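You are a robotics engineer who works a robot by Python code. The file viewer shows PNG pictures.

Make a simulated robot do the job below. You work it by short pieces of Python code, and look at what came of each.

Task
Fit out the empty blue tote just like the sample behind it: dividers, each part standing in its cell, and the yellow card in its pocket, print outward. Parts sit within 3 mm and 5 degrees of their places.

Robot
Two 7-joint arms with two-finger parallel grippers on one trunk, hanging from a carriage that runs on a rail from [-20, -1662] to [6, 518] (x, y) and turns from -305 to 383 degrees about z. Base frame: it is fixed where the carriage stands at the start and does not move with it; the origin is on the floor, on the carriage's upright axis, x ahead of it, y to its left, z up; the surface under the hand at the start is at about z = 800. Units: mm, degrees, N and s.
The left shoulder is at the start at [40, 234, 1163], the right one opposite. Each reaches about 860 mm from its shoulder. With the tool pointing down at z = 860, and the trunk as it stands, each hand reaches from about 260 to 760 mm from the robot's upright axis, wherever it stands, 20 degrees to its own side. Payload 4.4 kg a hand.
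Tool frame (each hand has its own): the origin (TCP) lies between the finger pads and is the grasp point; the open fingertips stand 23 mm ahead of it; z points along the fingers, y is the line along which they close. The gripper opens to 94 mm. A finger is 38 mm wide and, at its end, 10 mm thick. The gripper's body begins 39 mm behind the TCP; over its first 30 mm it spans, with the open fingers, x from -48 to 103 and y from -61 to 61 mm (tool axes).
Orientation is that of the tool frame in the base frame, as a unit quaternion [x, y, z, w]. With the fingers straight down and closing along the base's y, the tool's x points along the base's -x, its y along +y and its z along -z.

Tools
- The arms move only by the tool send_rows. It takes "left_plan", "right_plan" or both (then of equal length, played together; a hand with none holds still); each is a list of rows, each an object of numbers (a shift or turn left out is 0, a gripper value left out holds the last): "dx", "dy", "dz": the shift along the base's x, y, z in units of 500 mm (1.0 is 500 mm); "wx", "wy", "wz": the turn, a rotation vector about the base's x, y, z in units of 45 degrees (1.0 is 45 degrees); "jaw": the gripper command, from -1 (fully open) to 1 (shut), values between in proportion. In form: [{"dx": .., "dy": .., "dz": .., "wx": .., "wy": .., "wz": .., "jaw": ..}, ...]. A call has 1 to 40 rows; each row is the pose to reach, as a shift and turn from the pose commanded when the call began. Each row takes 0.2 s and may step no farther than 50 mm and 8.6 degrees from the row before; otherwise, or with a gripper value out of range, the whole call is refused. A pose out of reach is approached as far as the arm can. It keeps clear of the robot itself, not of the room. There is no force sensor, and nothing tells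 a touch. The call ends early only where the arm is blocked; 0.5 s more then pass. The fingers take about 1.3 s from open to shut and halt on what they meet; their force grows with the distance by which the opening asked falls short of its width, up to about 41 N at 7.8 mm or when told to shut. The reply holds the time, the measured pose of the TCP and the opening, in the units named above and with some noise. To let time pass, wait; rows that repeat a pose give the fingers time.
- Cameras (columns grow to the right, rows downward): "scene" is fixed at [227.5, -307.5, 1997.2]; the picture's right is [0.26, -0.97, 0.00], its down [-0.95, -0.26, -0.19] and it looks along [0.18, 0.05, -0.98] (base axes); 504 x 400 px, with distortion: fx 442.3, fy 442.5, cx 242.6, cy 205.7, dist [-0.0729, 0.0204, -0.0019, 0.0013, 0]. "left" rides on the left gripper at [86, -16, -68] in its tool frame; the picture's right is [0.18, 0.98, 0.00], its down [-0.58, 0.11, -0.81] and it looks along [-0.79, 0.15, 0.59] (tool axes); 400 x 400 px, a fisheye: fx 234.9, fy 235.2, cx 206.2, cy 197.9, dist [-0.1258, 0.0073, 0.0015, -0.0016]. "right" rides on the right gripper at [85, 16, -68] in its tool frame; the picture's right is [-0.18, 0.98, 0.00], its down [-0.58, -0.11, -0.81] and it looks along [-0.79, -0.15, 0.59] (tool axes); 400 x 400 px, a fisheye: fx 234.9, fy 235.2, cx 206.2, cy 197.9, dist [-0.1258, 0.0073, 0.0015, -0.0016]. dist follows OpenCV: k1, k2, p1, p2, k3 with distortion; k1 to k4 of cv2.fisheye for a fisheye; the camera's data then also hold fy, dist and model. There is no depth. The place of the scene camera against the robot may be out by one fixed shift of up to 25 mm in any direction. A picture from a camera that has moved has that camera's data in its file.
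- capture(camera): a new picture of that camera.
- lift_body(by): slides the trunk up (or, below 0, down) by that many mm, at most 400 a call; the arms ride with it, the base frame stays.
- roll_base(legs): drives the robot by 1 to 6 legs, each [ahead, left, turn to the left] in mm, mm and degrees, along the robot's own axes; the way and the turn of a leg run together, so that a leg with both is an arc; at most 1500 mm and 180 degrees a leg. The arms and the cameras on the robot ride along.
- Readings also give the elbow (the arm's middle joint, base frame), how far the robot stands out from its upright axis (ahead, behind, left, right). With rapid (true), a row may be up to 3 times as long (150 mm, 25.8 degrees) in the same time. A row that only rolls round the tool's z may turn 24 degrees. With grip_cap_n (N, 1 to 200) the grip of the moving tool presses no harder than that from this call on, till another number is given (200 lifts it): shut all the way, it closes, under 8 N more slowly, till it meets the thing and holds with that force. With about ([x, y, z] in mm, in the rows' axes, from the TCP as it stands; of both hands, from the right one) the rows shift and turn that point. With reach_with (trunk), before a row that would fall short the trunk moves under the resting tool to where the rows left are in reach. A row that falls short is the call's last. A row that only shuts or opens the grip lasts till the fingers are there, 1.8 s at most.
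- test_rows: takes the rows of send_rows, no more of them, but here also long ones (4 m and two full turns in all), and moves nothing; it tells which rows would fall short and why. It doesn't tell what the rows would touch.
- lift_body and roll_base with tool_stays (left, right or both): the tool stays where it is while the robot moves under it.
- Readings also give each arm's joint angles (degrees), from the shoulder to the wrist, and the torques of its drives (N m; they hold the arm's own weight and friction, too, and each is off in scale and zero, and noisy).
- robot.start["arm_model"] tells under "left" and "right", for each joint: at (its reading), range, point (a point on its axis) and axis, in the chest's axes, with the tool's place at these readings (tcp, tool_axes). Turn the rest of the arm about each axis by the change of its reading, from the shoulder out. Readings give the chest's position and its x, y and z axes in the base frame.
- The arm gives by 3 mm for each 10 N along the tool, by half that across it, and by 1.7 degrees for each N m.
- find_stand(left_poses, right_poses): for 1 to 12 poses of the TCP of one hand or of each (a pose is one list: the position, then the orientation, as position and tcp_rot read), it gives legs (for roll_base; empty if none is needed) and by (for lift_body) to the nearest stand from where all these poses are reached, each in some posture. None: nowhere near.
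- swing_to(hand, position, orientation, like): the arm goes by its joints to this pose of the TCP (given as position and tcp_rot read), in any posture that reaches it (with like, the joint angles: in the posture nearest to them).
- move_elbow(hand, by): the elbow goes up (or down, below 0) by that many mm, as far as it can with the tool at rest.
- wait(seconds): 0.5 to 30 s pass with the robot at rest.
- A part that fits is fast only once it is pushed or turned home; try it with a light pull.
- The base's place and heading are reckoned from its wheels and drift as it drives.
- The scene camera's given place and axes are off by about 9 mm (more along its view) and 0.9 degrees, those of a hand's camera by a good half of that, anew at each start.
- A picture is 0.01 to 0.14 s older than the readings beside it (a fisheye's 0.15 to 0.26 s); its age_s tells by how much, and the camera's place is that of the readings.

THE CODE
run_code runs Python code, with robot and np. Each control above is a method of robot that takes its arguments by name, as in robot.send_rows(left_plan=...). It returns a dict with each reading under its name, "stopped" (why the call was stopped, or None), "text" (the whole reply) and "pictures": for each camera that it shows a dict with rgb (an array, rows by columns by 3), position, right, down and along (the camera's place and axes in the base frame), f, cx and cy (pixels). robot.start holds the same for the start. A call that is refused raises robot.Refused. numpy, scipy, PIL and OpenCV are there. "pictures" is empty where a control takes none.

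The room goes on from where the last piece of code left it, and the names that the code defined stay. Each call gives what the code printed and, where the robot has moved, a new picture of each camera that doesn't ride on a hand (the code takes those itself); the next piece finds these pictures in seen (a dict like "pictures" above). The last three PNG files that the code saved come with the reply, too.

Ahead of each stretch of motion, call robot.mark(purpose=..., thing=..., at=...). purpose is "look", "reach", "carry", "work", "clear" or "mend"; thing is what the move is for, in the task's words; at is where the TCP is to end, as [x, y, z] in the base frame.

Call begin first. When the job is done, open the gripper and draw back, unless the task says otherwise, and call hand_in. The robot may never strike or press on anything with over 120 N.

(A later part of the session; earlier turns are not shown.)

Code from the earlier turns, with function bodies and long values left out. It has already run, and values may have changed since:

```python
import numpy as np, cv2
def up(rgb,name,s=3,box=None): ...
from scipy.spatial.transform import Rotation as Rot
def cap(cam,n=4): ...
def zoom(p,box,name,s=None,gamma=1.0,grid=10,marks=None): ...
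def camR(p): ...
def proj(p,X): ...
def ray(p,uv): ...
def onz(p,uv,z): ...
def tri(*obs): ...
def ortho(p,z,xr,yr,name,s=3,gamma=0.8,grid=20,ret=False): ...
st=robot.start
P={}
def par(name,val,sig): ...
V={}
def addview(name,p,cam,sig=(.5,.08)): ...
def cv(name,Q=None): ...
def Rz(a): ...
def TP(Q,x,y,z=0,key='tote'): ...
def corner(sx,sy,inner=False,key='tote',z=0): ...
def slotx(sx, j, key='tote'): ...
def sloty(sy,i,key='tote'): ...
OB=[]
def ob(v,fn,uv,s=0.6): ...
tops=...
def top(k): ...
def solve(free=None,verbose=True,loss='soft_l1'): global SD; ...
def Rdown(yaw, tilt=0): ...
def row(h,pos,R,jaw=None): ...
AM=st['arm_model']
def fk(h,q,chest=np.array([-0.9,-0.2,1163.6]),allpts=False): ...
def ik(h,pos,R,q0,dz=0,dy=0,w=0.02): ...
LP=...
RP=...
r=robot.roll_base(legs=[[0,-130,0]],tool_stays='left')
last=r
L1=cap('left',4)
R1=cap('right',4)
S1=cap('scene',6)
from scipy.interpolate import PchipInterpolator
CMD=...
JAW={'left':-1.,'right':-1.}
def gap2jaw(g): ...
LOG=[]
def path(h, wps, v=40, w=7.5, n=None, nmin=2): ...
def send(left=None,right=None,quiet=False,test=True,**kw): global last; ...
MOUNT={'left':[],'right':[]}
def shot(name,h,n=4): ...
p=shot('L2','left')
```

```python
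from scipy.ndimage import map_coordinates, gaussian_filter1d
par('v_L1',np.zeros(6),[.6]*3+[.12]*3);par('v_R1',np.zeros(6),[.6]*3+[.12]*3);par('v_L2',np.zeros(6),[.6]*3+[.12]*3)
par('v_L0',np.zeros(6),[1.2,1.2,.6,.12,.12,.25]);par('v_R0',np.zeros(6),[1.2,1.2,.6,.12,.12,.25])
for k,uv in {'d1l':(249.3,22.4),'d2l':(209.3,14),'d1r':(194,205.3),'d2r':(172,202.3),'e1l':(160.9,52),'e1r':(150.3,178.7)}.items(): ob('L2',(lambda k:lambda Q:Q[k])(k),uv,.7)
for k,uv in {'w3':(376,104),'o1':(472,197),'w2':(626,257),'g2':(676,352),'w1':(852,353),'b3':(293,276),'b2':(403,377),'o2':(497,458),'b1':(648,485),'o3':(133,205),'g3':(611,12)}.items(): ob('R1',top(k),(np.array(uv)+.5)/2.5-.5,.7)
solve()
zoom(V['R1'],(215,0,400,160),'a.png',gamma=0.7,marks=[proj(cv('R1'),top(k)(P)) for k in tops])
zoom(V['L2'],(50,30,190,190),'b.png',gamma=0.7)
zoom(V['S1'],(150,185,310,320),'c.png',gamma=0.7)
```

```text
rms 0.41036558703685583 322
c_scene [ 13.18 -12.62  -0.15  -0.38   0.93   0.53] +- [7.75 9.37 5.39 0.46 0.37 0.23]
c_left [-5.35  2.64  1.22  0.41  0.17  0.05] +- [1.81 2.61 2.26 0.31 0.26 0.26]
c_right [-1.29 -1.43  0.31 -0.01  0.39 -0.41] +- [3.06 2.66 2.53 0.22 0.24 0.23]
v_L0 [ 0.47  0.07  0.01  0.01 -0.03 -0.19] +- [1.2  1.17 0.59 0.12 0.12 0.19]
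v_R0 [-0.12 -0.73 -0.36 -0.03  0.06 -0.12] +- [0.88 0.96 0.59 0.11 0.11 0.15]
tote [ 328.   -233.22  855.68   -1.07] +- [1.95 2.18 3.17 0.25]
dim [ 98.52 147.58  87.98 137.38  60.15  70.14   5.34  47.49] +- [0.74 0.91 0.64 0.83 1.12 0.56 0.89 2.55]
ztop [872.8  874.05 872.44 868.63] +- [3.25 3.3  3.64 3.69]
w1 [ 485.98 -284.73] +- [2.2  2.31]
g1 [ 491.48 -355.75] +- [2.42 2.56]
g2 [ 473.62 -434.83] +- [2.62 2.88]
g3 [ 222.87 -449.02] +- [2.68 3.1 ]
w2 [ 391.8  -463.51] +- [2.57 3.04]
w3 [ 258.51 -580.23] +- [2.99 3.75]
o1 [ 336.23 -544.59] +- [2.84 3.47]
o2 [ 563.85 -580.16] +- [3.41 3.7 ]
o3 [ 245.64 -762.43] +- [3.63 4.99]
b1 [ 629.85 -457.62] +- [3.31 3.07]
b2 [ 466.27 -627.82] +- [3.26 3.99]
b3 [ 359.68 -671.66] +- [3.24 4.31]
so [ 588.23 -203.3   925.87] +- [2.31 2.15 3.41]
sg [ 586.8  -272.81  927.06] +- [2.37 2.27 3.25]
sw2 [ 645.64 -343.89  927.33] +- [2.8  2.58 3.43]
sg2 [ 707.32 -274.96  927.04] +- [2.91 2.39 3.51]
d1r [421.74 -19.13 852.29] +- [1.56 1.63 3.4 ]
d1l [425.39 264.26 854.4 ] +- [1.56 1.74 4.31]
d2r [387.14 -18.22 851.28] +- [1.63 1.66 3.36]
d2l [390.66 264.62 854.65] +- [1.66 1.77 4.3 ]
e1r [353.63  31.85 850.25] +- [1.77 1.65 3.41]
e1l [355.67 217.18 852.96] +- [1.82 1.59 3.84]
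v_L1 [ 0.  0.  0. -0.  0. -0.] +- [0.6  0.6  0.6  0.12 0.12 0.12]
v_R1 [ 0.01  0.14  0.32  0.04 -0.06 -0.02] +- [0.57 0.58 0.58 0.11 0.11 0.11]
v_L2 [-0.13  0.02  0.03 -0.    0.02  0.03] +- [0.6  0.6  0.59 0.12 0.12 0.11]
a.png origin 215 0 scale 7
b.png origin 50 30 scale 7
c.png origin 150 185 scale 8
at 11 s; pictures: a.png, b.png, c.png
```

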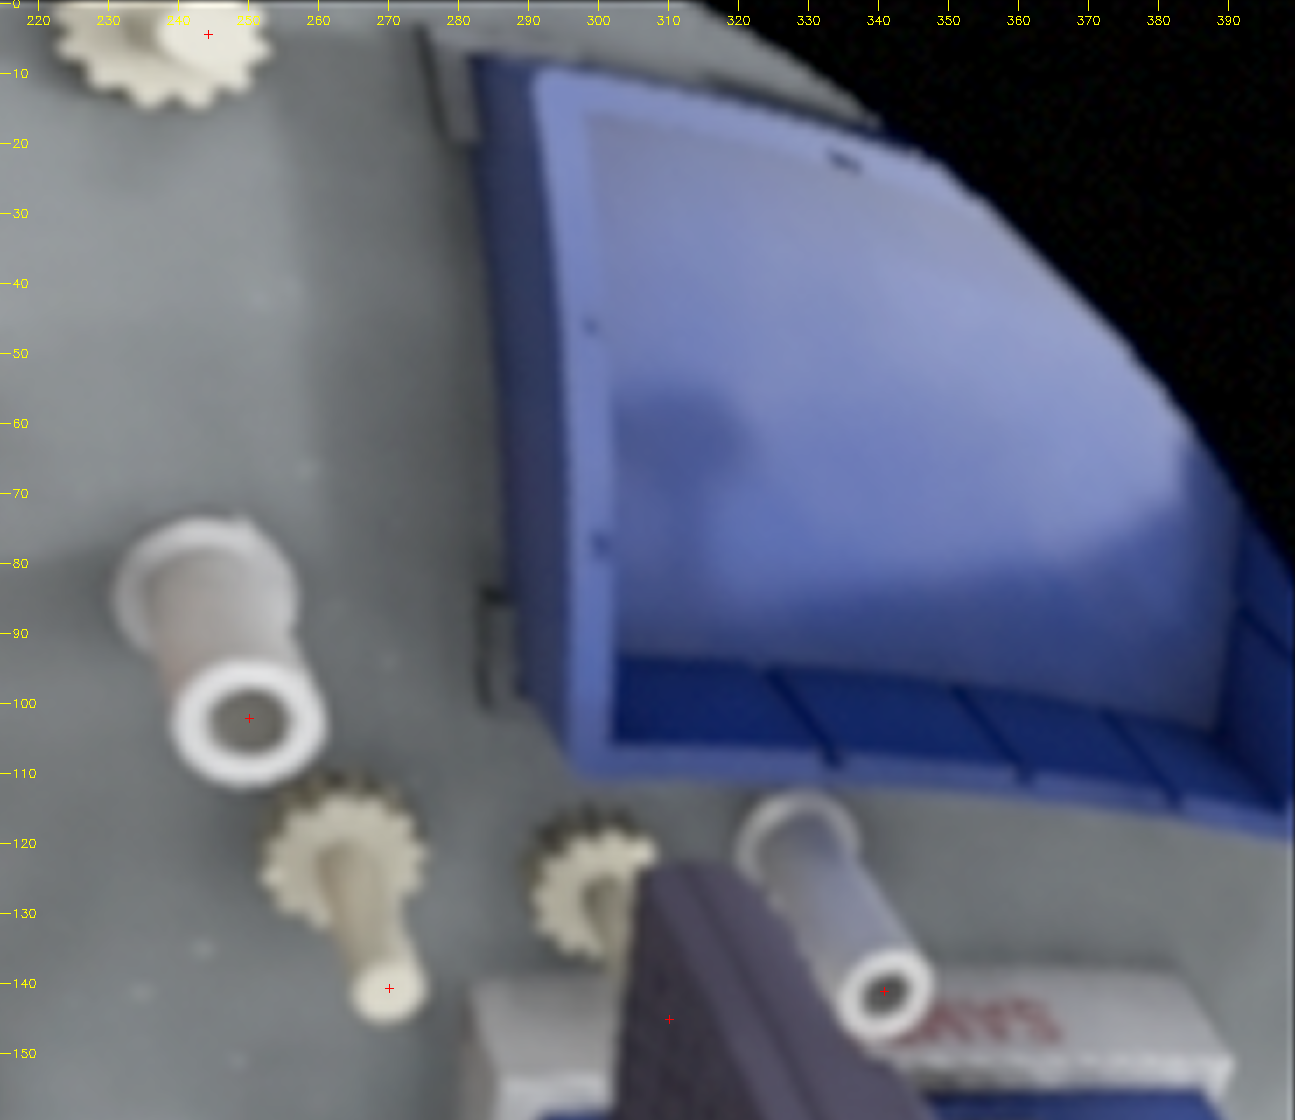

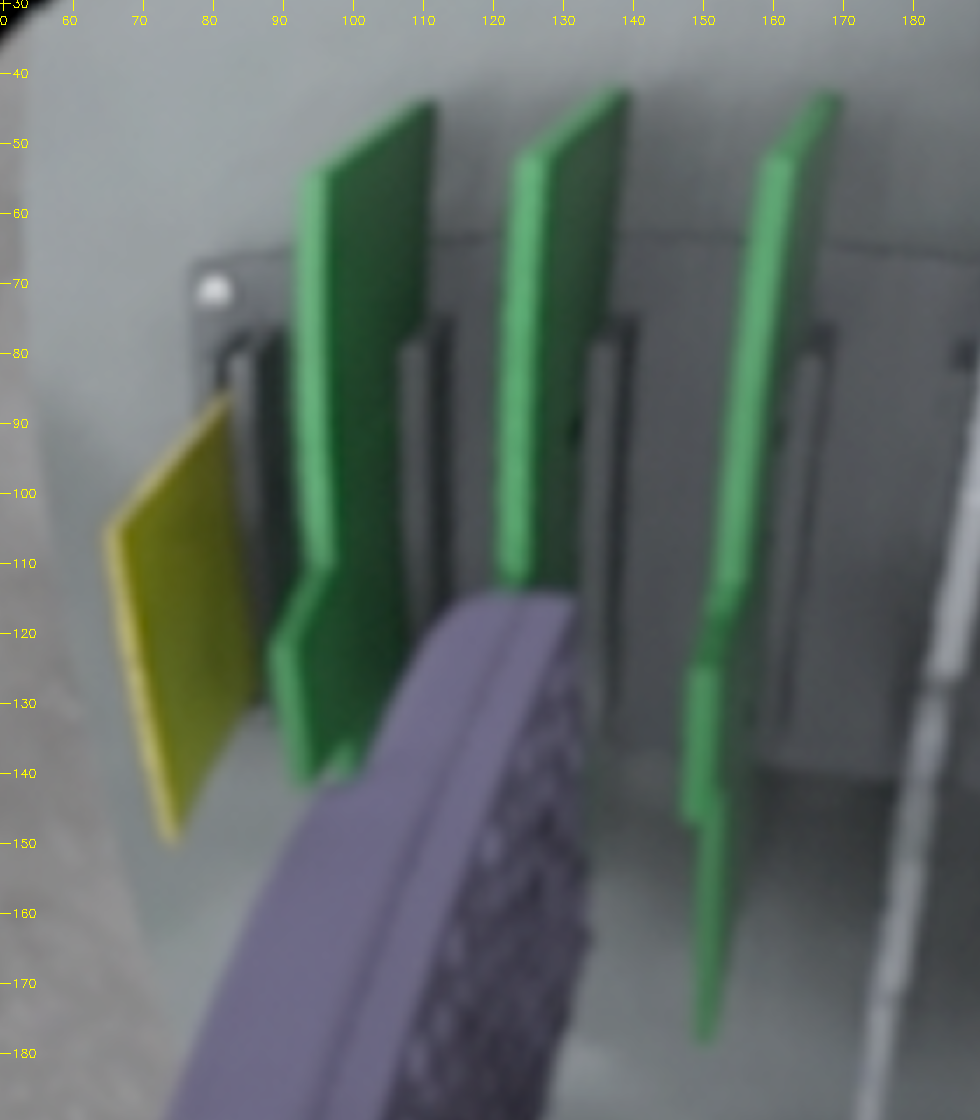

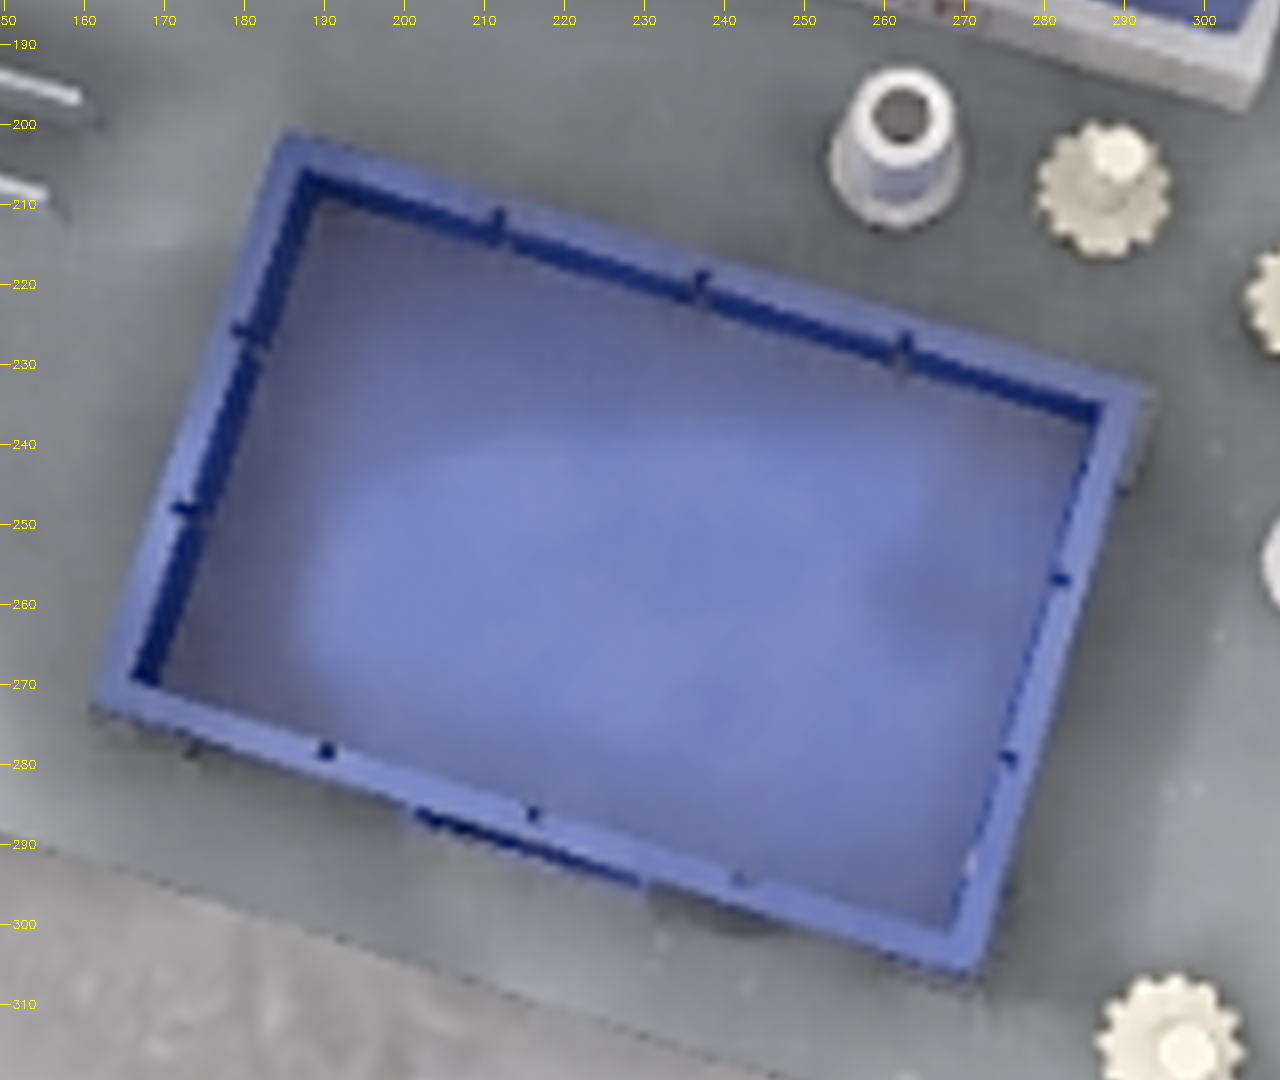

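```python
EX={}
IDC=dict(position=np.zeros(3),right=np.array([1.,0,0]),down=np.array([0,1.,0]),along=np.array([0,0,1.]))
def camray(p,uv):
    q=dict(p);q.update(IDC);return ray(q,uv)
def TF(t,X): return t[:3]+np.asarray(X,float)@Rz(t[3]).T
def tote_local(Q):
    ox,oy,ix,iy,px,py,gd,dp=Q['dim'];S=[]
    for s in (1,-1): S.append([[s*ox,-oy+5,0],[s*ox,oy-5,0]])     #0 far,1 near outer
    for s in (1,-1): S.append([[-ox+5,s*oy,0],[ox-5,s*oy,0]])     #2 left,3 right outer
    for s in (1,-1):                                              #4-7 far inner, 8-11 near inner
        for a,b in ((-iy,-py),(-py,0),(0,py),(py,iy)): S.append([[s*ix,a+7,0],[s*ix,b-7,0]])
    for s in (1,-1):                                              #12-14 left inner, 15-17 right inner
        for a,b in ((-ix,-px/2),(-px/2,px/2),(px/2,ix)): S.append([[a+7,s*iy,0],[b-7,s*iy,0]])
    for s in (1,-1): S.append([[s*ix,-iy+7,-dp],[s*ix,iy-7,-dp]]) #18,19 floor far near
    for s in (1,-1): S.append([[-ix+7,s*iy,-dp],[ix-7,s*iy,-dp]]) #20,21 floor left right
    return np.array(S,float)
def tote_m(Q): return TF(Q['tote'],tote_local(Q))
# grey: half length, thickness, height, notch width, tab width, tab height, tab centre
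par('gd',[141.5,3.5,46,5,30,20,35],[5,1,5,2,5,5,2]); par('ed',[92.5,3.5,46,30,20],[5,1,5,5,5])
def grey_local(Q):
    Lh,t,H,nw,tw,th,tc=Q['gd'];py=Q['dim'][5];S=[]
    for sx in (1,-1):
        for sy in (1,-1): S.append([[sx*t/2,sy*(py+6),0],[sx*t/2,sy*(Lh-4),0]])  #0-3 top sides (left:0,2 ; right:1,3)
    for sx in (1,-1):
        for sy in (1,-1): S.append([[sx*t/2,sy*(tc-tw/2+4),th],[sx*t/2,sy*(tc+tw/2-4),th]]) #4-7 tab top
    for sy in (1,-1): S.append([[-.3,sy*Lh,0],[.3,sy*Lh,0]]) #8,9 ends
    for y in (py+nw/2,py-nw/2,nw/2,-nw/2,-py+nw/2,-py-nw/2): S.append([[-.3,y,0],[.3,y,0]]) #10-15 notches
    for y in (tc+tw/2,tc-tw/2,-tc+tw/2,-tc-tw/2): S.append([[-.3,y,th],[.3,y,th]]) #16-19 tab ends
    for sx in (1,-1):
        for sy in (1,-1): S.append([[sx*t/2,sy*40,-H],[sx*t/2,sy*(Lh-6),-H]]) #20-23 bottom
    for sx in (1,-1):
        for sy in (1,-1): S.append([[sx*t/2,sy*Lh,-4],[sx*t/2,sy*Lh,-H+6]]) #24-27 vertical ends
    return np.array(S,float)
def green_local(Q):
    Lh,t,H,tw,th=Q['ed'];S=[]
    for sx in (1,-1):
        for sy in (1,-1): S.append([[sx*t/2,sy*(tw/2+6),0],[sx*t/2,sy*(Lh-4),0]]) #0-3
    for sx in (1,-1): S.append([[sx*t/2,-tw/2+4,th],[sx*t/2,tw/2-4,th]]) #4,5
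    for sy in (1,-1): S.append([[-.3,sy*Lh,0],[.3,sy*Lh,0]]) #6,7
    for sy in (1,-1): S.append([[-.3,sy*tw/2,th],[.3,sy*tw/2,th]]) #8,9
    for sx in (1,-1):
        for sy in (1,-1): S.append([[sx*t/2,sy*40,-H],[sx*t/2,sy*(Lh-6),-H]]) #10-13 bottom
    for sx in (1,-1):
        for sy in (1,-1): S.append([[sx*t/2,sy*Lh,-4],[sx*t/2,sy*Lh,-H+6]]) #14-17
    return np.array(S,float)
def TF6(t,X): # x,y,z,yaw,lean(about y),pitch(about x)
    R=Rz(t[3])@Rot.from_euler('yx',t[4:6],degrees=True).as_matrix();return t[:3]+np.asarray(X,float)@R.T
def grey_m(k): return lambda Q:TF6(Q[k],grey_local(Q))
def green_m(k): return lambda Q:TF6(Q[k],green_local(Q))
par('D1',[423.5,122.6,853,-.75,0,0],[30,30,30,3,1.5,.05]);par('D2',[388.9,123.2,853,-.7,0,0],[30,30,30,3,1.5,.05])
par('E1',[354.6,124.5,853,-.65,0,0],[30,30,30,3,1.5,.05]);par('E2',[319.6,124.5,853,-.65,0,0],[30,30,30,3,1.5,.05]);par('E3',[284.6,124.5,853,-.65,0,0],[30,30,30,3,1.5,.05])
def poly_mask(polys,shape=(400,400),dil=3):
    m=np.zeros(shape,np.uint8)
    for pl in polys: cv2.fillPoly(m,[np.array(pl,np.int32)],1)
    return cv2.dilate(m,np.ones((2*dil+1,)*2,np.uint8))>0
def hand_mask(p,extra=()):
    rgb=cv2.GaussianBlur(p['rgb'],(0,0),1).astype(float);r,g,b=rgb[...,0],rgb[...,1],rgb[...,2]
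    fing=((r>g+3)&(b>g+6)&(b<g*1.6)&(b>r)).astype(np.uint8);fing[:100]=0
    fing=cv2.morphologyEx(fing,cv2.MORPH_OPEN,np.ones((7,7),np.uint8));fing=cv2.dilate(cv2.morphologyEx(fing,cv2.MORPH_CLOSE,np.ones((9,9),np.uint8)),np.ones((9,9),np.uint8))>0
    body=[[(60,190),(95,190),(100,218),(290,234),(335,218),(362,218),(400,400),(0,400)]] if p['cam']=='left' else [[(68,230),(95,230),(140,250),(315,232),(345,200),(378,200),(400,400),(0,400)]]
    yy,xx=np.mgrid[:400,:400];out=np.hypot(xx-206.2,yy-197.9)>220
    out|=(xx<2)|(yy<2)|(xx>397)
    return fing|poly_mask(body+list(extra))|out
MEAS={}
def measure(v,mname,model,idx,rng=2.0,thr=4,step=3,sig=0.25,mask=None,pol=None,chan=None):
    p=cv(v);S=model(P);im=p['rgb'].astype(float)
    if chan is not None: im=(im@np.array(chan,float))[...,None]
    if mask is None: mask=V[v].get('mask')
    if mask is None:
        mask=hand_mask(p) if p['cam']!='scene' else np.zeros(im.shape[:2],bool);V[v]['mask']=mask
    I=[];UV=[];W=[];ts=np.arange(-rng-1,rng+1.01,.125)
    for i in idx:
        A,B=S[i];pp=proj(p,A+np.outer(np.linspace(0,1,60),B-A));ok=(pp[:,0]>0)&(pp[:,1]>0)&(pp[:,0]<im.shape[1]-1)&(pp[:,1]<im.shape[0]-1)
        if not ok.any(): continue
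        u=np.linspace(0,1,60)[ok];Ln=np.linalg.norm(np.diff(pp[ok],axis=0),axis=1).sum();n=max(1,int(Ln/step));got=[]
        for s in u[0]+(u[-1]-u[0])*(np.arange(n)+.5)/n:
            X=A+s*(B-A);c=proj(p,X);d=proj(p,X+(B-A)/np.linalg.norm(B-A)*.1)-c;d/=np.linalg.norm(d);nn=np.array([-d[1],d[0]])
            xi,yi=int(round(c[0])),int(round(c[1]))
            if not(0<=xi<im.shape[1] and 0<=yi<im.shape[0]) or mask[yi,xi]: continue
            offs=(-1,0,1) if Ln>4 else (-.4,0,.4)
            pts=c+ts[:,None,None]*nn+np.array(offs)[None,:,None]*d
            prof=np.stack([map_coordinates(im[...,k],[pts[...,1],pts[...,0]],order=1,mode='nearest').mean(1) for k in range(im.shape[2])],-1)
            gg=gaussian_filter1d(prof,4,axis=0,order=1,mode='nearest')*8
            g=np.linalg.norm(gg,axis=1)/np.sqrt(im.shape[2])
            pk=[k for k in range(8,len(ts)-8) if g[k]>=g[k-1] and g[k]>g[k+1] and g[k]>thr]
            if not pk: continue
            k=max(pk,key=lambda k:g[k]*np.exp(-.5*(ts[k]/(rng*.6))**2))
            t=ts[k]+.125*.5*(g[k-1]-g[k+1])/(g[k-1]-2*g[k]+g[k+1]-1e-9)
            got.append(c+t*nn)
        for q in got: I.append(i);UV.append(q);W.append(sig*np.sqrt(max(1,len(got)/3))*(1.6 if Ln<4 else 1))
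    if not I: EX.pop((v,mname),None);MEAS.pop((v,mname),None);return
    I=np.array(I);UV=np.array(UV);W=np.array(W);RY=np.array([camray(p,q) for q in UV])
    def f(Q,C):
        c=C[v];S=(model(Q)-c['position'])@np.array([c['right'],c['down'],c['along']]).T
        N=np.cross(S[:,0],S[:,1]);N/=np.linalg.norm(N,axis=1)[:,None]
        return (N[I]*RY).sum(1)*c['f']/W
    EX[(v,mname)]=f;MEAS[(v,mname)]=(I,UV,W,model,idx)
def report(keys=None):
    C={n:cv(n) for n in V}
    for k,(I,UV,W,model,idx) in MEAS.items():
        if keys and k[0] not in keys: continue
        r=EX[k](P,C)*W;print(k,' '.join('%d:%.2f(%d)'%(i,np.median(r[I==i]),(I==i).sum()) for i in np.unique(I)))
def overlay(v,models,box,name,gamma=.75,s=None):
    p=cv(v);mk=[]
    for m in models:
        for A,B in m(P): mk.append(proj(p,A+np.outer(np.linspace(0,1,12),B-A)))
    zoom(p,box,name,gamma=gamma,marks=mk,s=s)
overlay('L2',[grey_m('D1'),grey_m('D2'),green_m('E1'),green_m('E2'),green_m('E3'),tote_m],(60,0,270,235),'a.png')
overlay('L1',[grey_m('D1'),grey_m('D2'),green_m('E1'),tote_m],(190,0,400,110),'b.png')
overlay('R1',[tote_m],(260,0,400,130),'c.png')
```

```text
a.png origin 60 0 scale 5
b.png origin 190 0 scale 6
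c.png origin 260 0 scale 9
at 11 s; pictures: a.png, b.png, c.png
```

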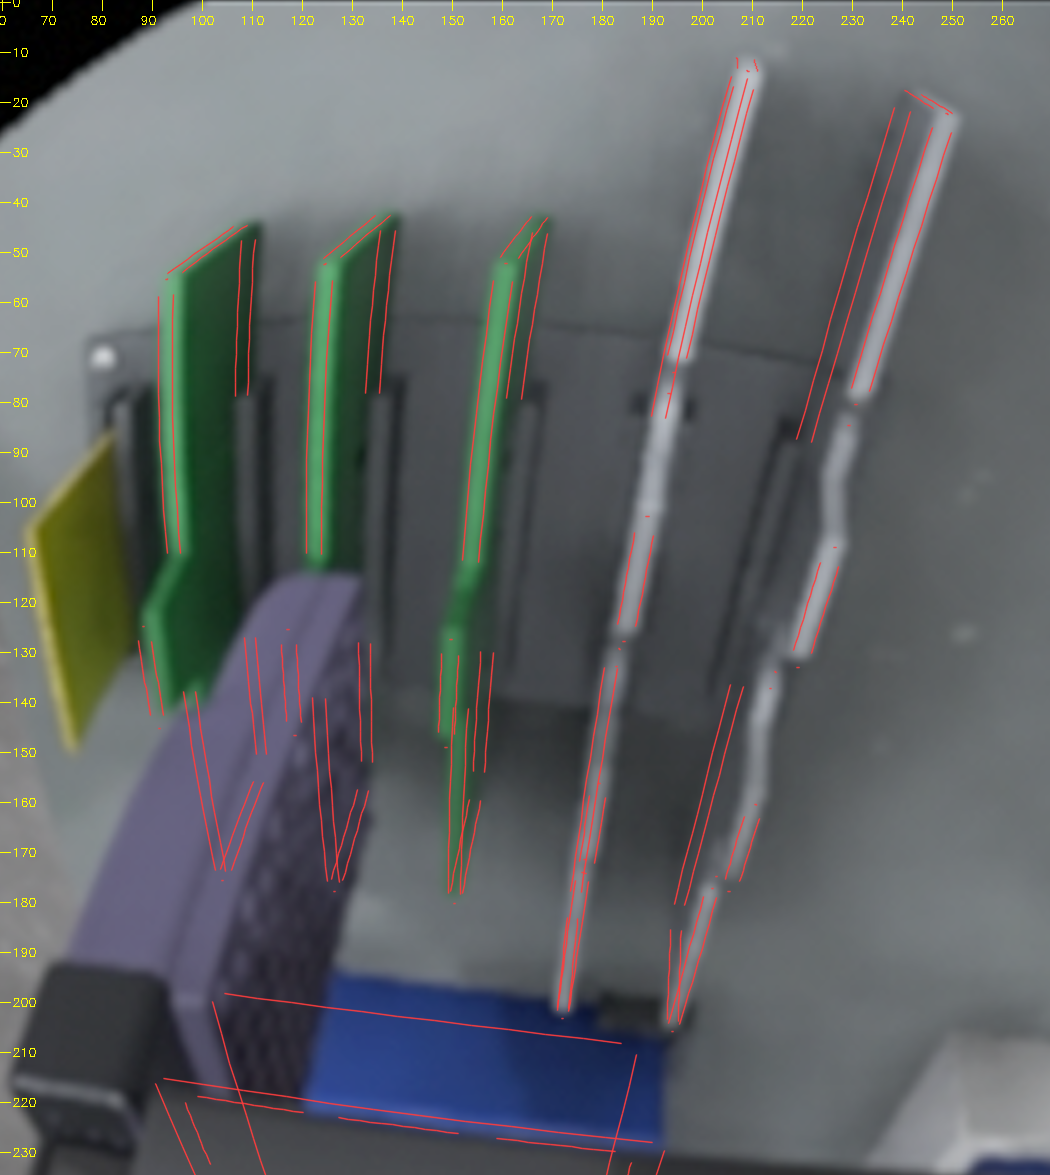

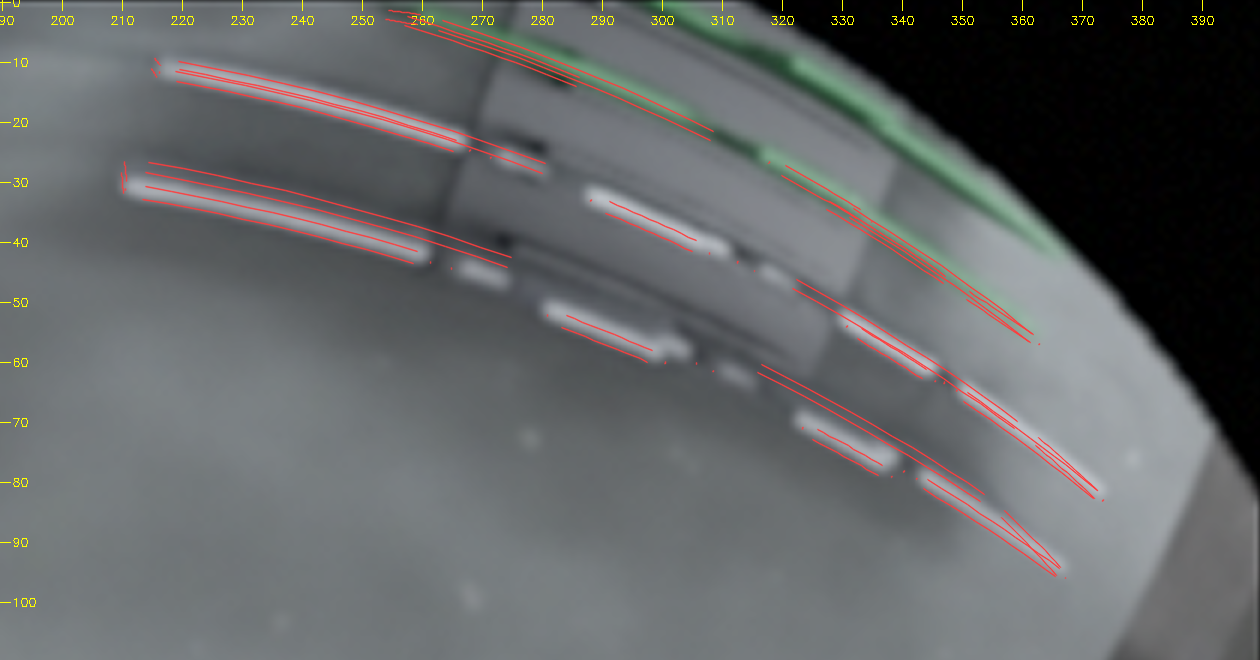

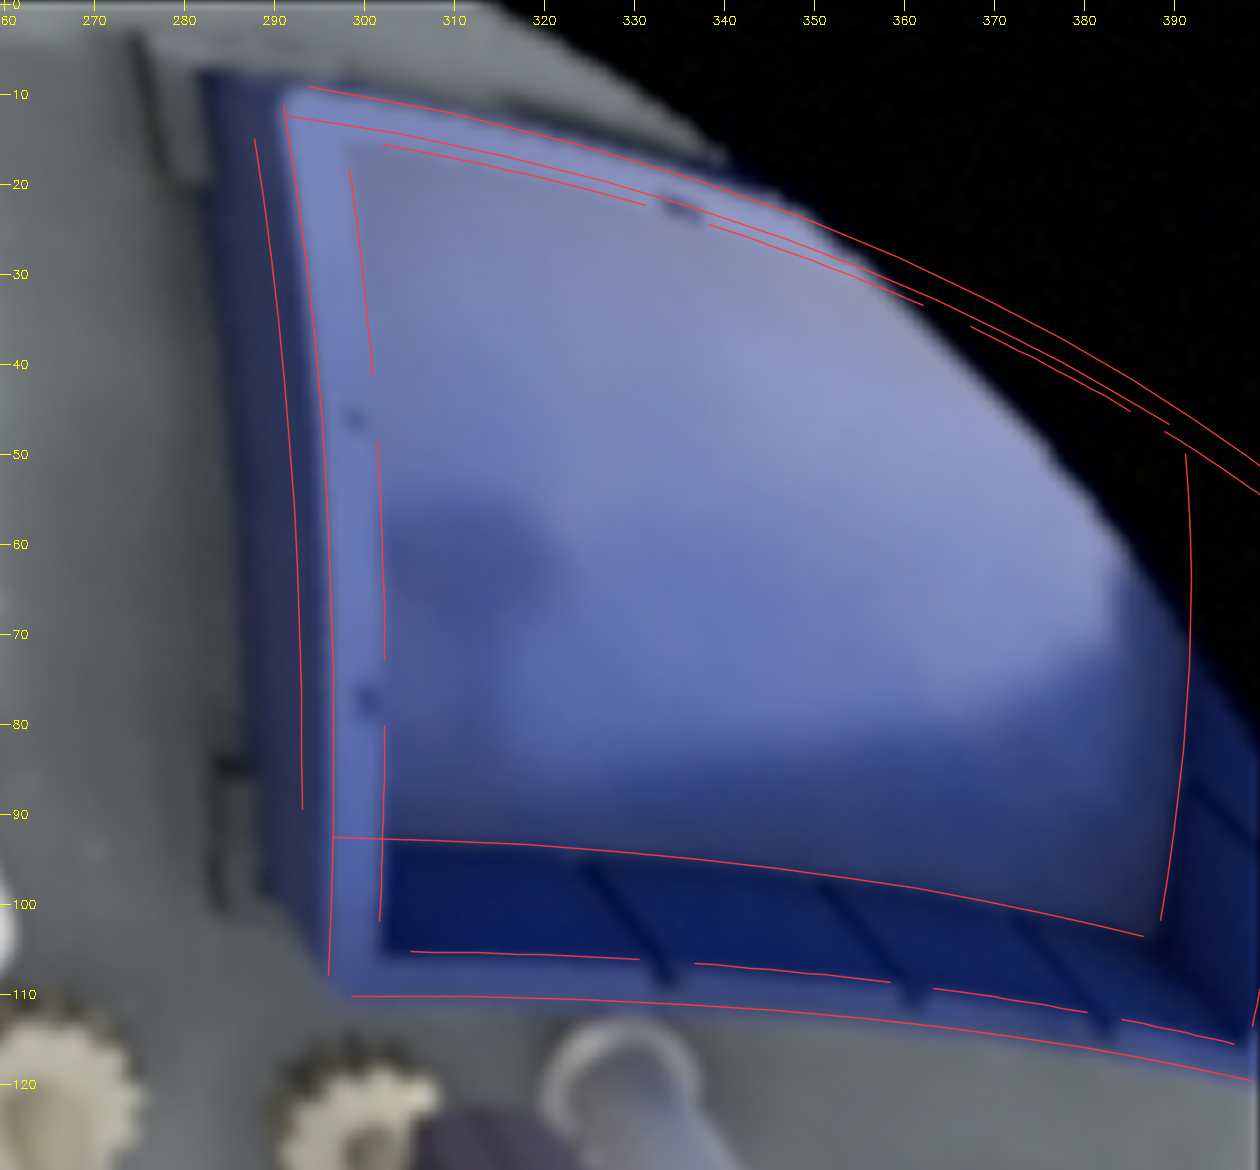

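```python
addview('S2',cap('scene',8),'scene')
V['S2']['mask']=poly_mask([[(0,185),(60,185),(108,265),(100,400),(0,400)],[(0,110),(75,110),(75,195),(0,200)]],(400,504))
V['S0']['mask']=poly_mask([[(112,150),(134,150),(134,208),(112,208)],[(250,235),(340,235),(340,340),(250,340)]],(400,504),1)
OB[:]=[o for o in OB if not (o[1].__closure__ and any(isinstance(c.cell_contents,str) and c.cell_contents in ('d1r','d1l','d2r','d2l','e1r','e1l') for c in o[1].__closure__))]
for k in ('d1r','d1l','d2r','d2l','e1r','e1l'): P.pop(k)
for fn,uv in [(sloty(-1,1),(282.1,256.9)),(sloty(-1,-1),(275.6,279.2))]: ob('S2',fn,uv,.4)
for fn,uv in [(sloty(-1,1),(300.3,77.5)),(sloty(-1,-1),(298.8,46.1)),(slotx(-1,-1),(335.1,22.6))]: ob('R1',fn,uv,.7)
def meas_all():
    measure('S2','tote',tote_m,[0,1,2,3,4,5,6,7,12,13,14,18,20],rng=1.2,sig=.2)
    measure('R0','tote',tote_m,[0,1,2,3,4,5,6,7,12,13,14,18,20])
    measure('R1','tote',tote_m,[0,1,3,4,5,6,7,18])
    for v in ('L0','L1'):
        measure(v,'tote',tote_m,[0,2,4,5,6,7,18])
        for k in ('D1','D2'): measure(v,k,grey_m(k),[0,1,2,3,4,5,6,7,8,9,10,15,16,19],rng=1.5,sig=.3)
        measure(v,'E1',green_m('E1'),[0,1,2,3],rng=1.5,sig=.4)
    measure('L2','D1',grey_m('D1'),[0,1,2,3,4,5,6,7,9,10,16,17,19],rng=2)
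    measure('L2','D2',grey_m('D2'),[0,1,2,3,4,6,9,10,17],rng=2)
    measure('L2','E1',green_m('E1'),[0,2,3,4,5,7,8,9,10,14,16],rng=2)
    measure('L2','E2',green_m('E2'),[0,2,10,14,16],rng=2)
    measure('L2','E3',green_m('E3'),[0,2,4,5,9,10,14,16],rng=2)
    for k in ('D1','D2'): measure('S0',k,grey_m(k),[0,1,2,3,8,9],rng=1.2,sig=.4)
    for k in ('E1','E2','E3'): measure('S0',k,green_m(k),[0,1,2,3,6,7],rng=1.2,sig=.5)
import time;t0=time.time()
meas_all();solve(verbose=False);meas_all();solve(verbose=['c_left','c_right','c_scene','tote','dim','gd','ed','D1','D2','E1','E2','E3','ztop','v_L0','v_L1','v_L2','v_R0','v_R1']);report();print(time.time()-t0)
overlay('L2',[grey_m('D1'),grey_m('D2'),green_m('E1'),green_m('E2'),green_m('E3')],(60,0,270,215),'a.png')
```

```text
rms 0.7899190599233966 1974
c_scene [16.42 -3.68 -0.89 -0.82  1.08  0.6 ] +- [5.2  5.79 5.16 0.28 0.24 0.21]
c_left [-6.55  1.87 -0.5   0.87  0.09 -0.22] +- [1.31 2.2  1.83 0.16 0.2  0.19]
c_right [-2.11 -1.36  1.1  -0.06  0.26 -0.47] +- [2.92 2.5  2.42 0.16 0.2  0.17]
v_L0 [-0.22  0.43 -0.41 -0.11 -0.03 -0.03] +- [0.77 0.8  0.5  0.11 0.1  0.09]
v_R0 [ 0.09 -1.49 -0.16  0.01  0.04 -0.11] +- [0.79 0.96 0.51 0.1  0.1  0.13]
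tote [ 328.39 -233.64  856.01   -0.92] +- [1.65 1.79 3.07 0.21]
dim [ 98.99 148.33  88.32 137.68  59.87  70.38   4.85  49.59] +- [0.53 0.78 0.48 0.73 0.87 0.52 0.57 0.45]
ztop [872.64 873.85 871.9  867.74] +- [3.11 3.15 3.35 3.32]
v_L1 [ 0.18 -0.11  0.28  0.11  0.05 -0.1 ] +- [0.56 0.56 0.5  0.11 0.11 0.09]
v_R1 [-0.03  0.26  0.11  0.01 -0.04 -0.01] +- [0.56 0.6  0.51 0.1  0.1  0.11]
v_L2 [-0.13  0.08  0.16 -0.07 -0.02  0.08] +- [0.6  0.6  0.55 0.11 0.12 0.09]
gd [142.08   4.85  46.     7.16  30.81  17.88  34.96] +- [0.77 0.07 5.   1.11 0.58 0.56 0.34]
ed [91.24  4.1  47.6  30.22 17.7 ] +- [0.65 0.1  1.64 0.77 0.52]
D1 [423.12 123.19 854.39  -0.93  -0.53  -0.  ] +- [0.93 0.85 3.1  0.21 0.43 0.05]
D2 [388.59 124.19 854.08  -0.98  -0.96   0.  ] +- [1.03 0.91 3.08 0.21 0.33 0.05]
E1 [354.29 125.44 854.29  -0.97  -0.51  -0.  ] +- [1.16 1.22 3.02 0.22 0.33 0.05]
E2 [319.23 125.09 852.05  -1.01  -0.33  -0.  ] +- [1.29 1.26 3.09 0.31 0.54 0.05]
E3 [284.31 124.87 851.63  -1.16  -0.05  -0.  ] +- [1.4  1.33 2.97 0.31 0.74 0.05]
('S2', 'tote') 0:-0.14(36) 1:0.06(37) 2:0.03(23) 3:0.07(24) 4:0.02(6) 5:0.06(7) 6:0.04(7) 7:0.05(6) 12:-0.08(5) 13:-0.01(5) 14:0.04(5) 18:0.02(31) 20:-0.04(19)
('R0', 'tote') 0:-0.14(47) 1:0.03(40) 2:-0.33(19) 3:-0.06(34) 4:-0.05(10) 5:0.02(10) 6:0.00(8) 7:-0.05(6) 12:0.13(3) 13:0.01(6) 14:0.03(6) 18:0.03(40) 20:0.11(20)
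('R1', 'tote') 0:-0.08(32) 1:-0.15(11) 3:0.04(32) 4:0.07(8) 5:0.05(7) 6:0.08(5) 7:-0.02(4) 18:-0.01(28)
('L0', 'tote') 0:0.13(33) 2:0.03(9) 5:-0.09(5) 6:-0.04(10) 7:-0.04(12) 18:-0.11(30)
('L0', 'D1') 0:0.24(8) 1:-0.30(15) 2:-0.37(8) 3:-0.01(15) 4:0.13(4) 5:-0.21(5) 6:-0.00(3) 7:-0.05(5) 8:0.26(1) 9:0.21(1) 10:0.03(1) 15:-0.05(1) 16:-0.33(1) 19:-0.16(1)
('L0', 'D2') 0:0.09(9) 1:-0.47(15) 2:-0.63(9) 3:0.39(15) 4:0.24(4) 5:-0.50(5) 6:-0.26(4) 7:0.13(5) 8:0.38(1) 9:0.04(1) 10:0.15(1) 15:0.64(1) 16:-0.53(1) 19:0.04(1)
('L0', 'E1') 0:-0.22(11) 1:-0.14(16) 2:-0.87(11) 3:0.50(15)
('L1', 'tote') 0:0.10(32) 2:0.07(9) 5:0.13(4) 6:0.06(10) 7:-0.10(12) 18:0.01(29)
('L1', 'D1') 0:-0.10(8) 1:-0.06(15) 2:-0.55(8) 3:0.20(15) 4:-0.06(4) 5:-0.02(5) 6:-0.46(3) 7:0.24(5) 8:-0.06(1) 9:-0.04(1) 10:-0.17(1) 15:-0.19(1) 16:0.07(1) 19:-0.04(1)
('L1', 'D2') 0:-0.29(9) 1:-0.15(15) 2:2.51(9) 3:0.38(15) 4:0.05(4) 5:-0.05(5) 6:-0.51(4) 7:0.10(5) 8:-0.42(1) 9:-0.18(1) 10:-0.22(1) 15:0.25(1) 16:-0.31(1) 19:0.13(1)
('L1', 'E1') 0:-0.52(12) 1:0.18(16) 2:1.57(12) 3:0.22(16)
('L2', 'D1') 0:-0.25(18) 1:0.06(8) 2:0.34(18) 3:-0.00(8) 4:-0.22(6) 5:0.21(4) 6:0.23(6) 7:-0.26(4) 9:0.21(1) 10:0.54(1) 16:0.10(1) 17:-0.19(1) 19:-0.57(1)
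('L2', 'D2') 0:-0.24(18) 1:-0.01(8) 2:0.22(18) 3:0.02(8) 4:-0.06(6) 6:0.22(6) 9:-0.15(1) 10:-0.27(1) 17:0.19(1)
('L2', 'E1') 0:0.11(18) 2:-0.17(18) 3:0.04(11) 4:0.10(4) 5:-0.19(4) 7:0.04(1) 8:-0.13(1) 9:0.23(1) 10:0.04(9) 14:-0.29(3) 16:0.38(3)
('L2', 'E2') 0:0.23(18) 2:-0.21(17) 10:0.05(10) 14:-0.12(4) 16:2.40(1)
('L2', 'E3') 0:0.38(17) 2:-0.45(16) 4:0.08(4) 5:-0.19(3) 9:-0.46(1) 10:0.00(10) 14:-0.90(5) 16:1.30(5)
('S0', 'D1') 0:0.10(7) 1:-0.09(7) 2:0.04(7) 3:-0.03(7) 8:-0.05(1) 9:0.10(1)
('S0', 'D2') 0:-0.02(7) 1:-0.07(6) 2:-0.05(7) 3:0.02(6) 8:0.31(1) 9:0.24(1)
('S0', 'E1') 0:-0.10(7) 1:0.03(7) 2:-0.23(7) 3:0.24(8) 6:0.30(1) 7:0.84(1)
('S0', 'E2') 0:0.11(8) 1:-0.03(8) 2:-0.03(8) 3:0.10(8) 6:-0.01(1) 7:0.52(1)
('S0', 'E3') 0:-0.05(8) 1:-0.14(8) 2:-0.01(8) 3:0.09(8) 6:-1.36(1) 7:-0.38(1)
9.945440530776978
a.png origin 60 0 scale 5
at 11 s; pictures: a.png
```

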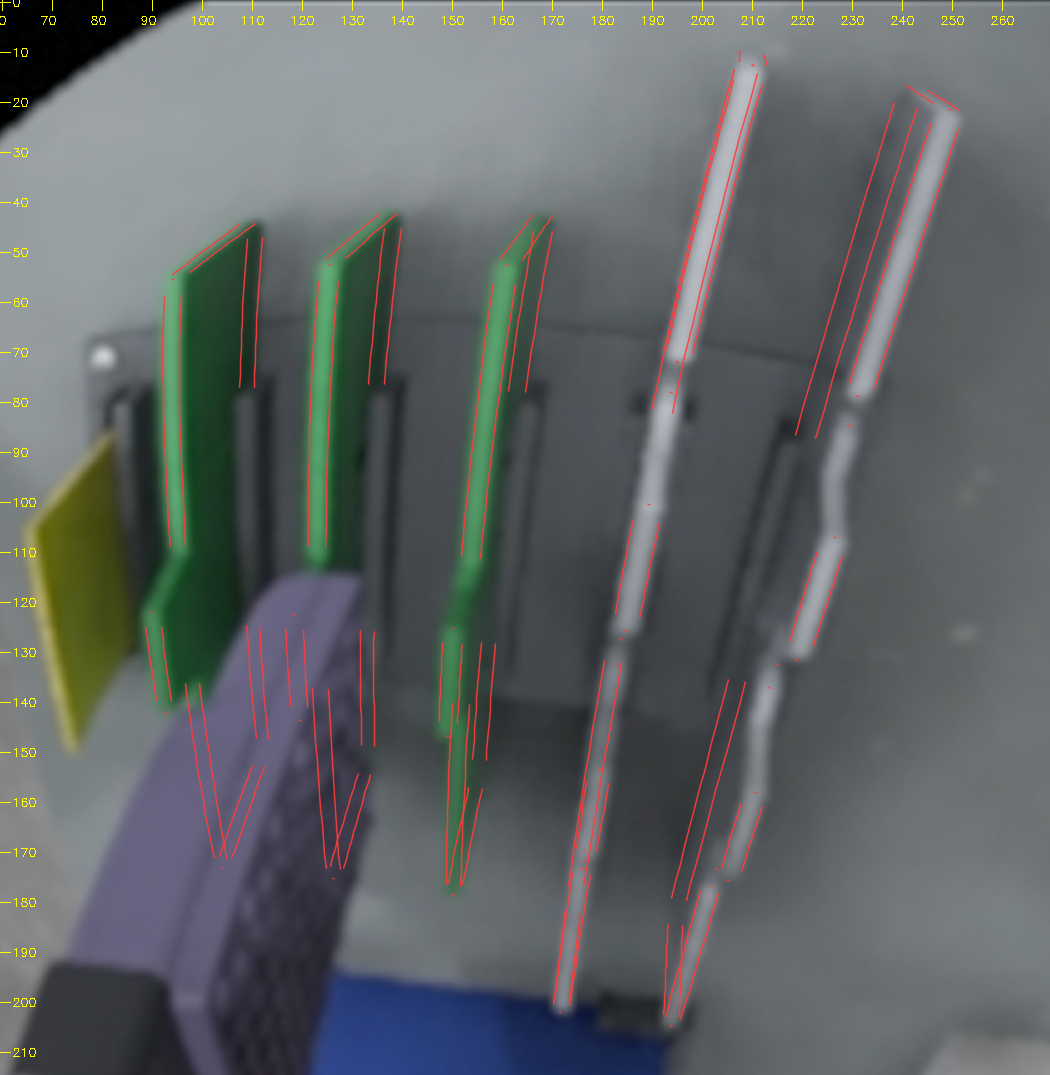

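```python
zoom(V['L2'],(85,100,165,225),'a.png',gamma=.55,s=9)
zoom(V['L2'],(270,125,360,245),'b.png',gamma=.55,s=9)
for h in MOUNT: print(h,np.array([m[0] for m in MOUNT[h]]))
```

```text
a.png origin 85 100 scale 9
b.png origin 270 125 scale 9
left [[ 84.76 -16.9  -68.77]
 [ 86.25 -14.86 -68.04]]
right [[ 84.17  15.93 -68.63]]
at 11 s; pictures: a.png, b.png
```

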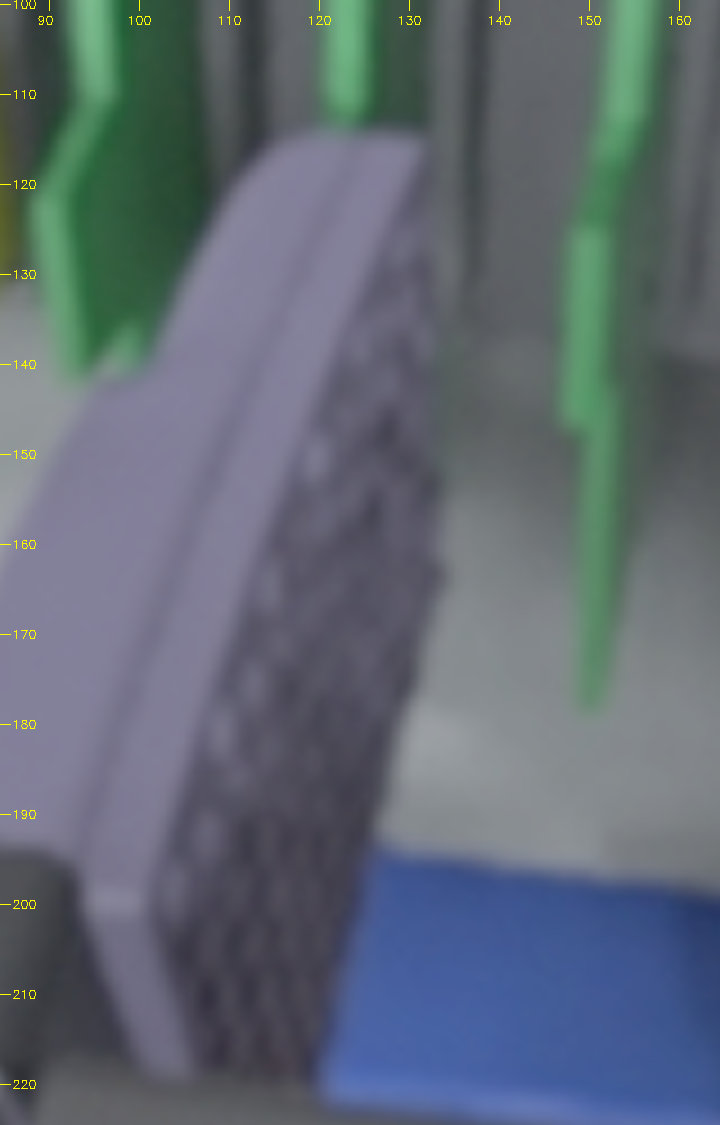

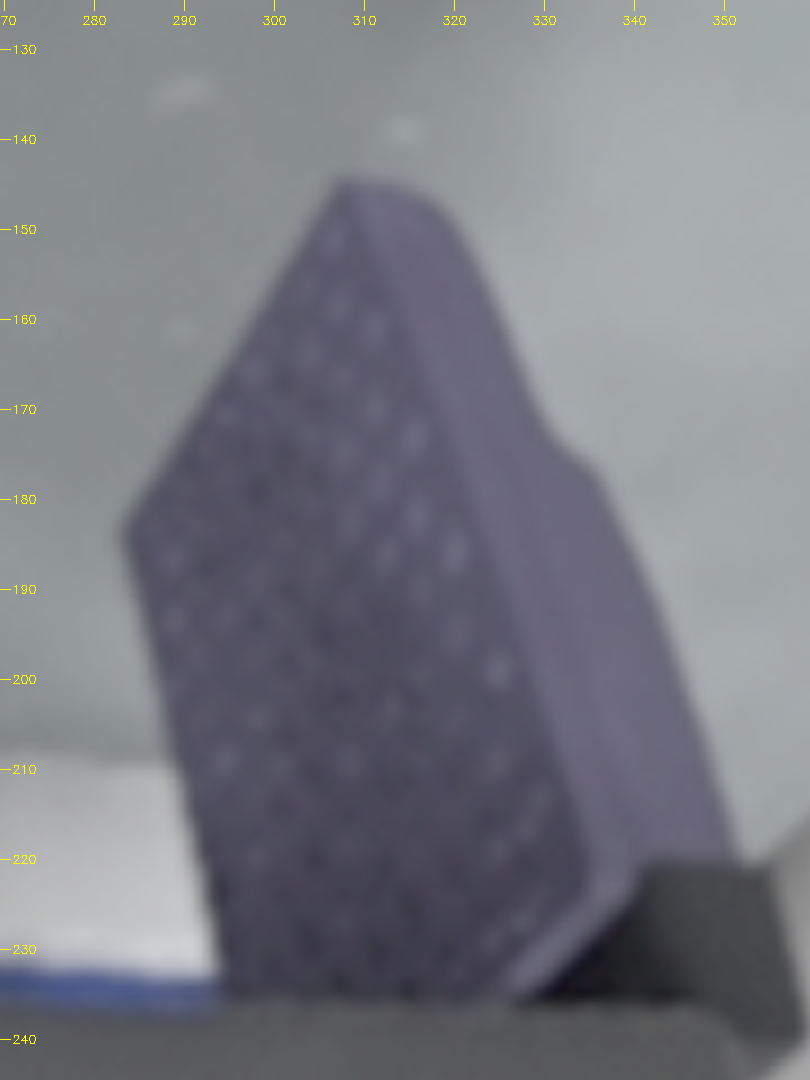

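```python
def orth(M): U,_,Vt=np.linalg.svd(np.array(M,float));return U@Vt
NOM={'left':(np.array([85.5,-16,-68.5]),orth([[.184,.983,0],[-.5825,.109,-.8055],[-.7917,.1482,.5927]])),
     'right':(np.array([84.5,16,-68.5]),orth([[-.184,.983,0],[-.5825,-.109,-.8055],[-.7917,-.1482,.5927]]))}
def fuse(name,tcp,tcpR,cmd=None):
    p=V[name];h=p['cam'];m,Rm=NOM[h]
    p.setdefault('raw',(p['position'].copy(),p['R0'].copy()))
    Rc=Rot.from_matrix(p['raw'][1].T@Rm);Rs=[Rc,tcpR];w=[1,1]
    if cmd is not None: Rs.append(cmd[1]);w.append(.5)
    Rf=Rot.concatenate(Rs).mean(w);ps=[p['raw'][0]-Rc.apply(m),tcp]+([cmd[0]] if cmd is not None else [])
    pf=np.average(ps,0,w);p['T']=(pf,Rf);p['position']=pf+Rf.apply(m);p['R0']=Rm@Rf.as_matrix().T
    p['right'],p['down'],p['along']=p['R0']
    return ps[0]-pf,ps[1]-pf
for n,h in (('L0','left'),('R0','right')): print(fuse(n,np.array(st[h+'_position']),Rot.from_quat(st[h+'_tcp_rot'])))
for n in ('L1','R1'): print(fuse(n,V[n]['tcp'],V[n]['tcpR']))
print(fuse('L2',V['L2']['tcp'],V['L2']['tcpR'],V['L2']['cmd']))
def toolview(name,src):
    p=dict(V[src]);m,Rm=NOM[p['cam']];p['position']=m;p['R0']=Rm;p['right'],p['down'],p['along']=Rm
    yy,xx=np.mgrid[:400,:400]
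    p['mask']=poly_mask([[(60,214),(100,216),(290,232),(362,232),(400,400),(0,400)]] if p['cam']=='left' else [[(68,246),(140,248),(315,230),(378,222),(400,400),(0,400)]]);V[name]=p
def shot(name,h,n=4):
    p=cap(h,n);p['tcp']=np.array(last[h+'_position']);p['tcpR']=Rot.from_quat(last[h+'_tcp_rot']);p['cmd']=(CMD[h][0].copy(),CMD[h][1]);p['gap']=last[h+'_finger_gap']
    Rt=p['tcpR'].as_matrix();MOUNT[h].append((Rt.T@(p['position']-p['tcp']),camR(p)@Rt))
    addview(name,p,h,(.45,.09));fuse(name,p['tcp'],p['tcpR'],p['cmd']);return V[name]
par('pad',[19,23,-23],[.4,.4,3])
def pad_m(gap):
    def f(Q):
        w,z1,z0=Q['pad'];S=[]
        for s in (-1,1):
            y=s*gap/2
            S+=[[[w-3,y,z1],[-w+3,y,z1]],[[-w,y,z1-3],[-w,y,z0+3]],[[w,y,z1-3],[w,y,z0+3]],[[w,y+s*1,z1],[w,y+s*4,z1]]]
        return np.array(S,float)
    return f
toolview('TL','L2');toolview('TR','R1')
for uv,X in (((132.3,114),(1,-1,1)),((134,163),(-1,-1,1)),((101.5,199.5),(1,-1,2)),((307,144),(1,1,1)),((283,184),(-1,1,1)),((335.5,223),(1,1,2))):
    ob('TL',(lambda X:lambda Q:np.array([X[0]*Q['pad'][0],X[1]*46.95,Q['pad'][X[2]]]))(X),uv,.8)
KS=['c_left','c_right','c_scene','pad','tote','dim','gd','ed','D1','D2','E1','E2','E3','ztop']
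solve(verbose=KS)
overlay('TL',[pad_m(93.9)],(80,100,360,245),'a.png',gamma=.6);overlay('TR',[pad_m(93.9)],(70,110,370,260),'b.png',gamma=.6)
```

```text
(array([0.48, 0.11, 0.68]), array([-0.48, -0.11, -0.68]))
(array([0.86, 0.67, 0.22]), array([-0.86, -0.67, -0.22]))
(array([ 0.33, -0.34,  0.11]), array([-0.33,  0.34, -0.11]))
(array([0.17, 0.01, 0.06]), array([-0.17, -0.01, -0.06]))
(array([0.66, 0.13, 0.05]), array([-0.44, -0.39,  0.23]))
rms 0.7924693251278849 1989
c_scene [17.14 -4.17  0.51 -0.82  1.1   0.88] +- [4.73 5.67 4.35 0.28 0.23 0.16]
c_left [-7.11  1.07  0.38  0.83 -0.08  0.05] +- [0.42 0.54 0.58 0.15 0.17 0.13]
c_right [-2.48 -1.02  3.33  0.    0.09 -0.3 ] +- [2.4  1.54 1.86 0.15 0.18 0.15]
tote [ 329.12 -234.4   854.93   -0.64] +- [1.22 1.34 2.02 0.17]
dim [ 98.97 148.29  88.3  137.64  59.86  70.37   4.85  49.57] +- [0.5  0.72 0.45 0.67 0.87 0.49 0.57 0.44]
ztop [871.54 872.81 870.88 866.69] +- [2.03 2.09 2.45 2.36]
gd [142.11   4.86  46.     7.15  30.82  18.04  34.93] +- [0.52 0.07 5.   1.06 0.56 0.55 0.31]
ed [91.22  4.1  47.67 30.17 17.75] +- [0.56 0.09 1.64 0.76 0.52]
D1 [422.23 122.89 852.33  -0.65  -0.51  -0.  ] +- [0.61 0.61 1.34 0.17 0.43 0.05]
D2 [387.63 123.68 852.11  -0.69  -0.85   0.  ] +- [0.62 0.64 1.31 0.16 0.32 0.05]
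E1 [353.31 125.01 852.85  -0.66  -0.29   0.  ] +- [0.66 0.98 1.44 0.18 0.31 0.05]
E2 [318.21 124.43 850.67  -0.69  -0.11  -0.  ] +- [0.77 0.97 1.62 0.28 0.52 0.05]
E3 [283.3  124.03 850.39  -0.82   0.18   0.  ] +- [0.84 1.   1.42 0.28 0.73 0.05]
pad [ 18.32  23.04 -27.53] +- [0.32 0.39 0.62]
a.png origin 80 100 scale 5
b.png origin 70 110 scale 4
at 11 s; pictures: a.png, b.png
```

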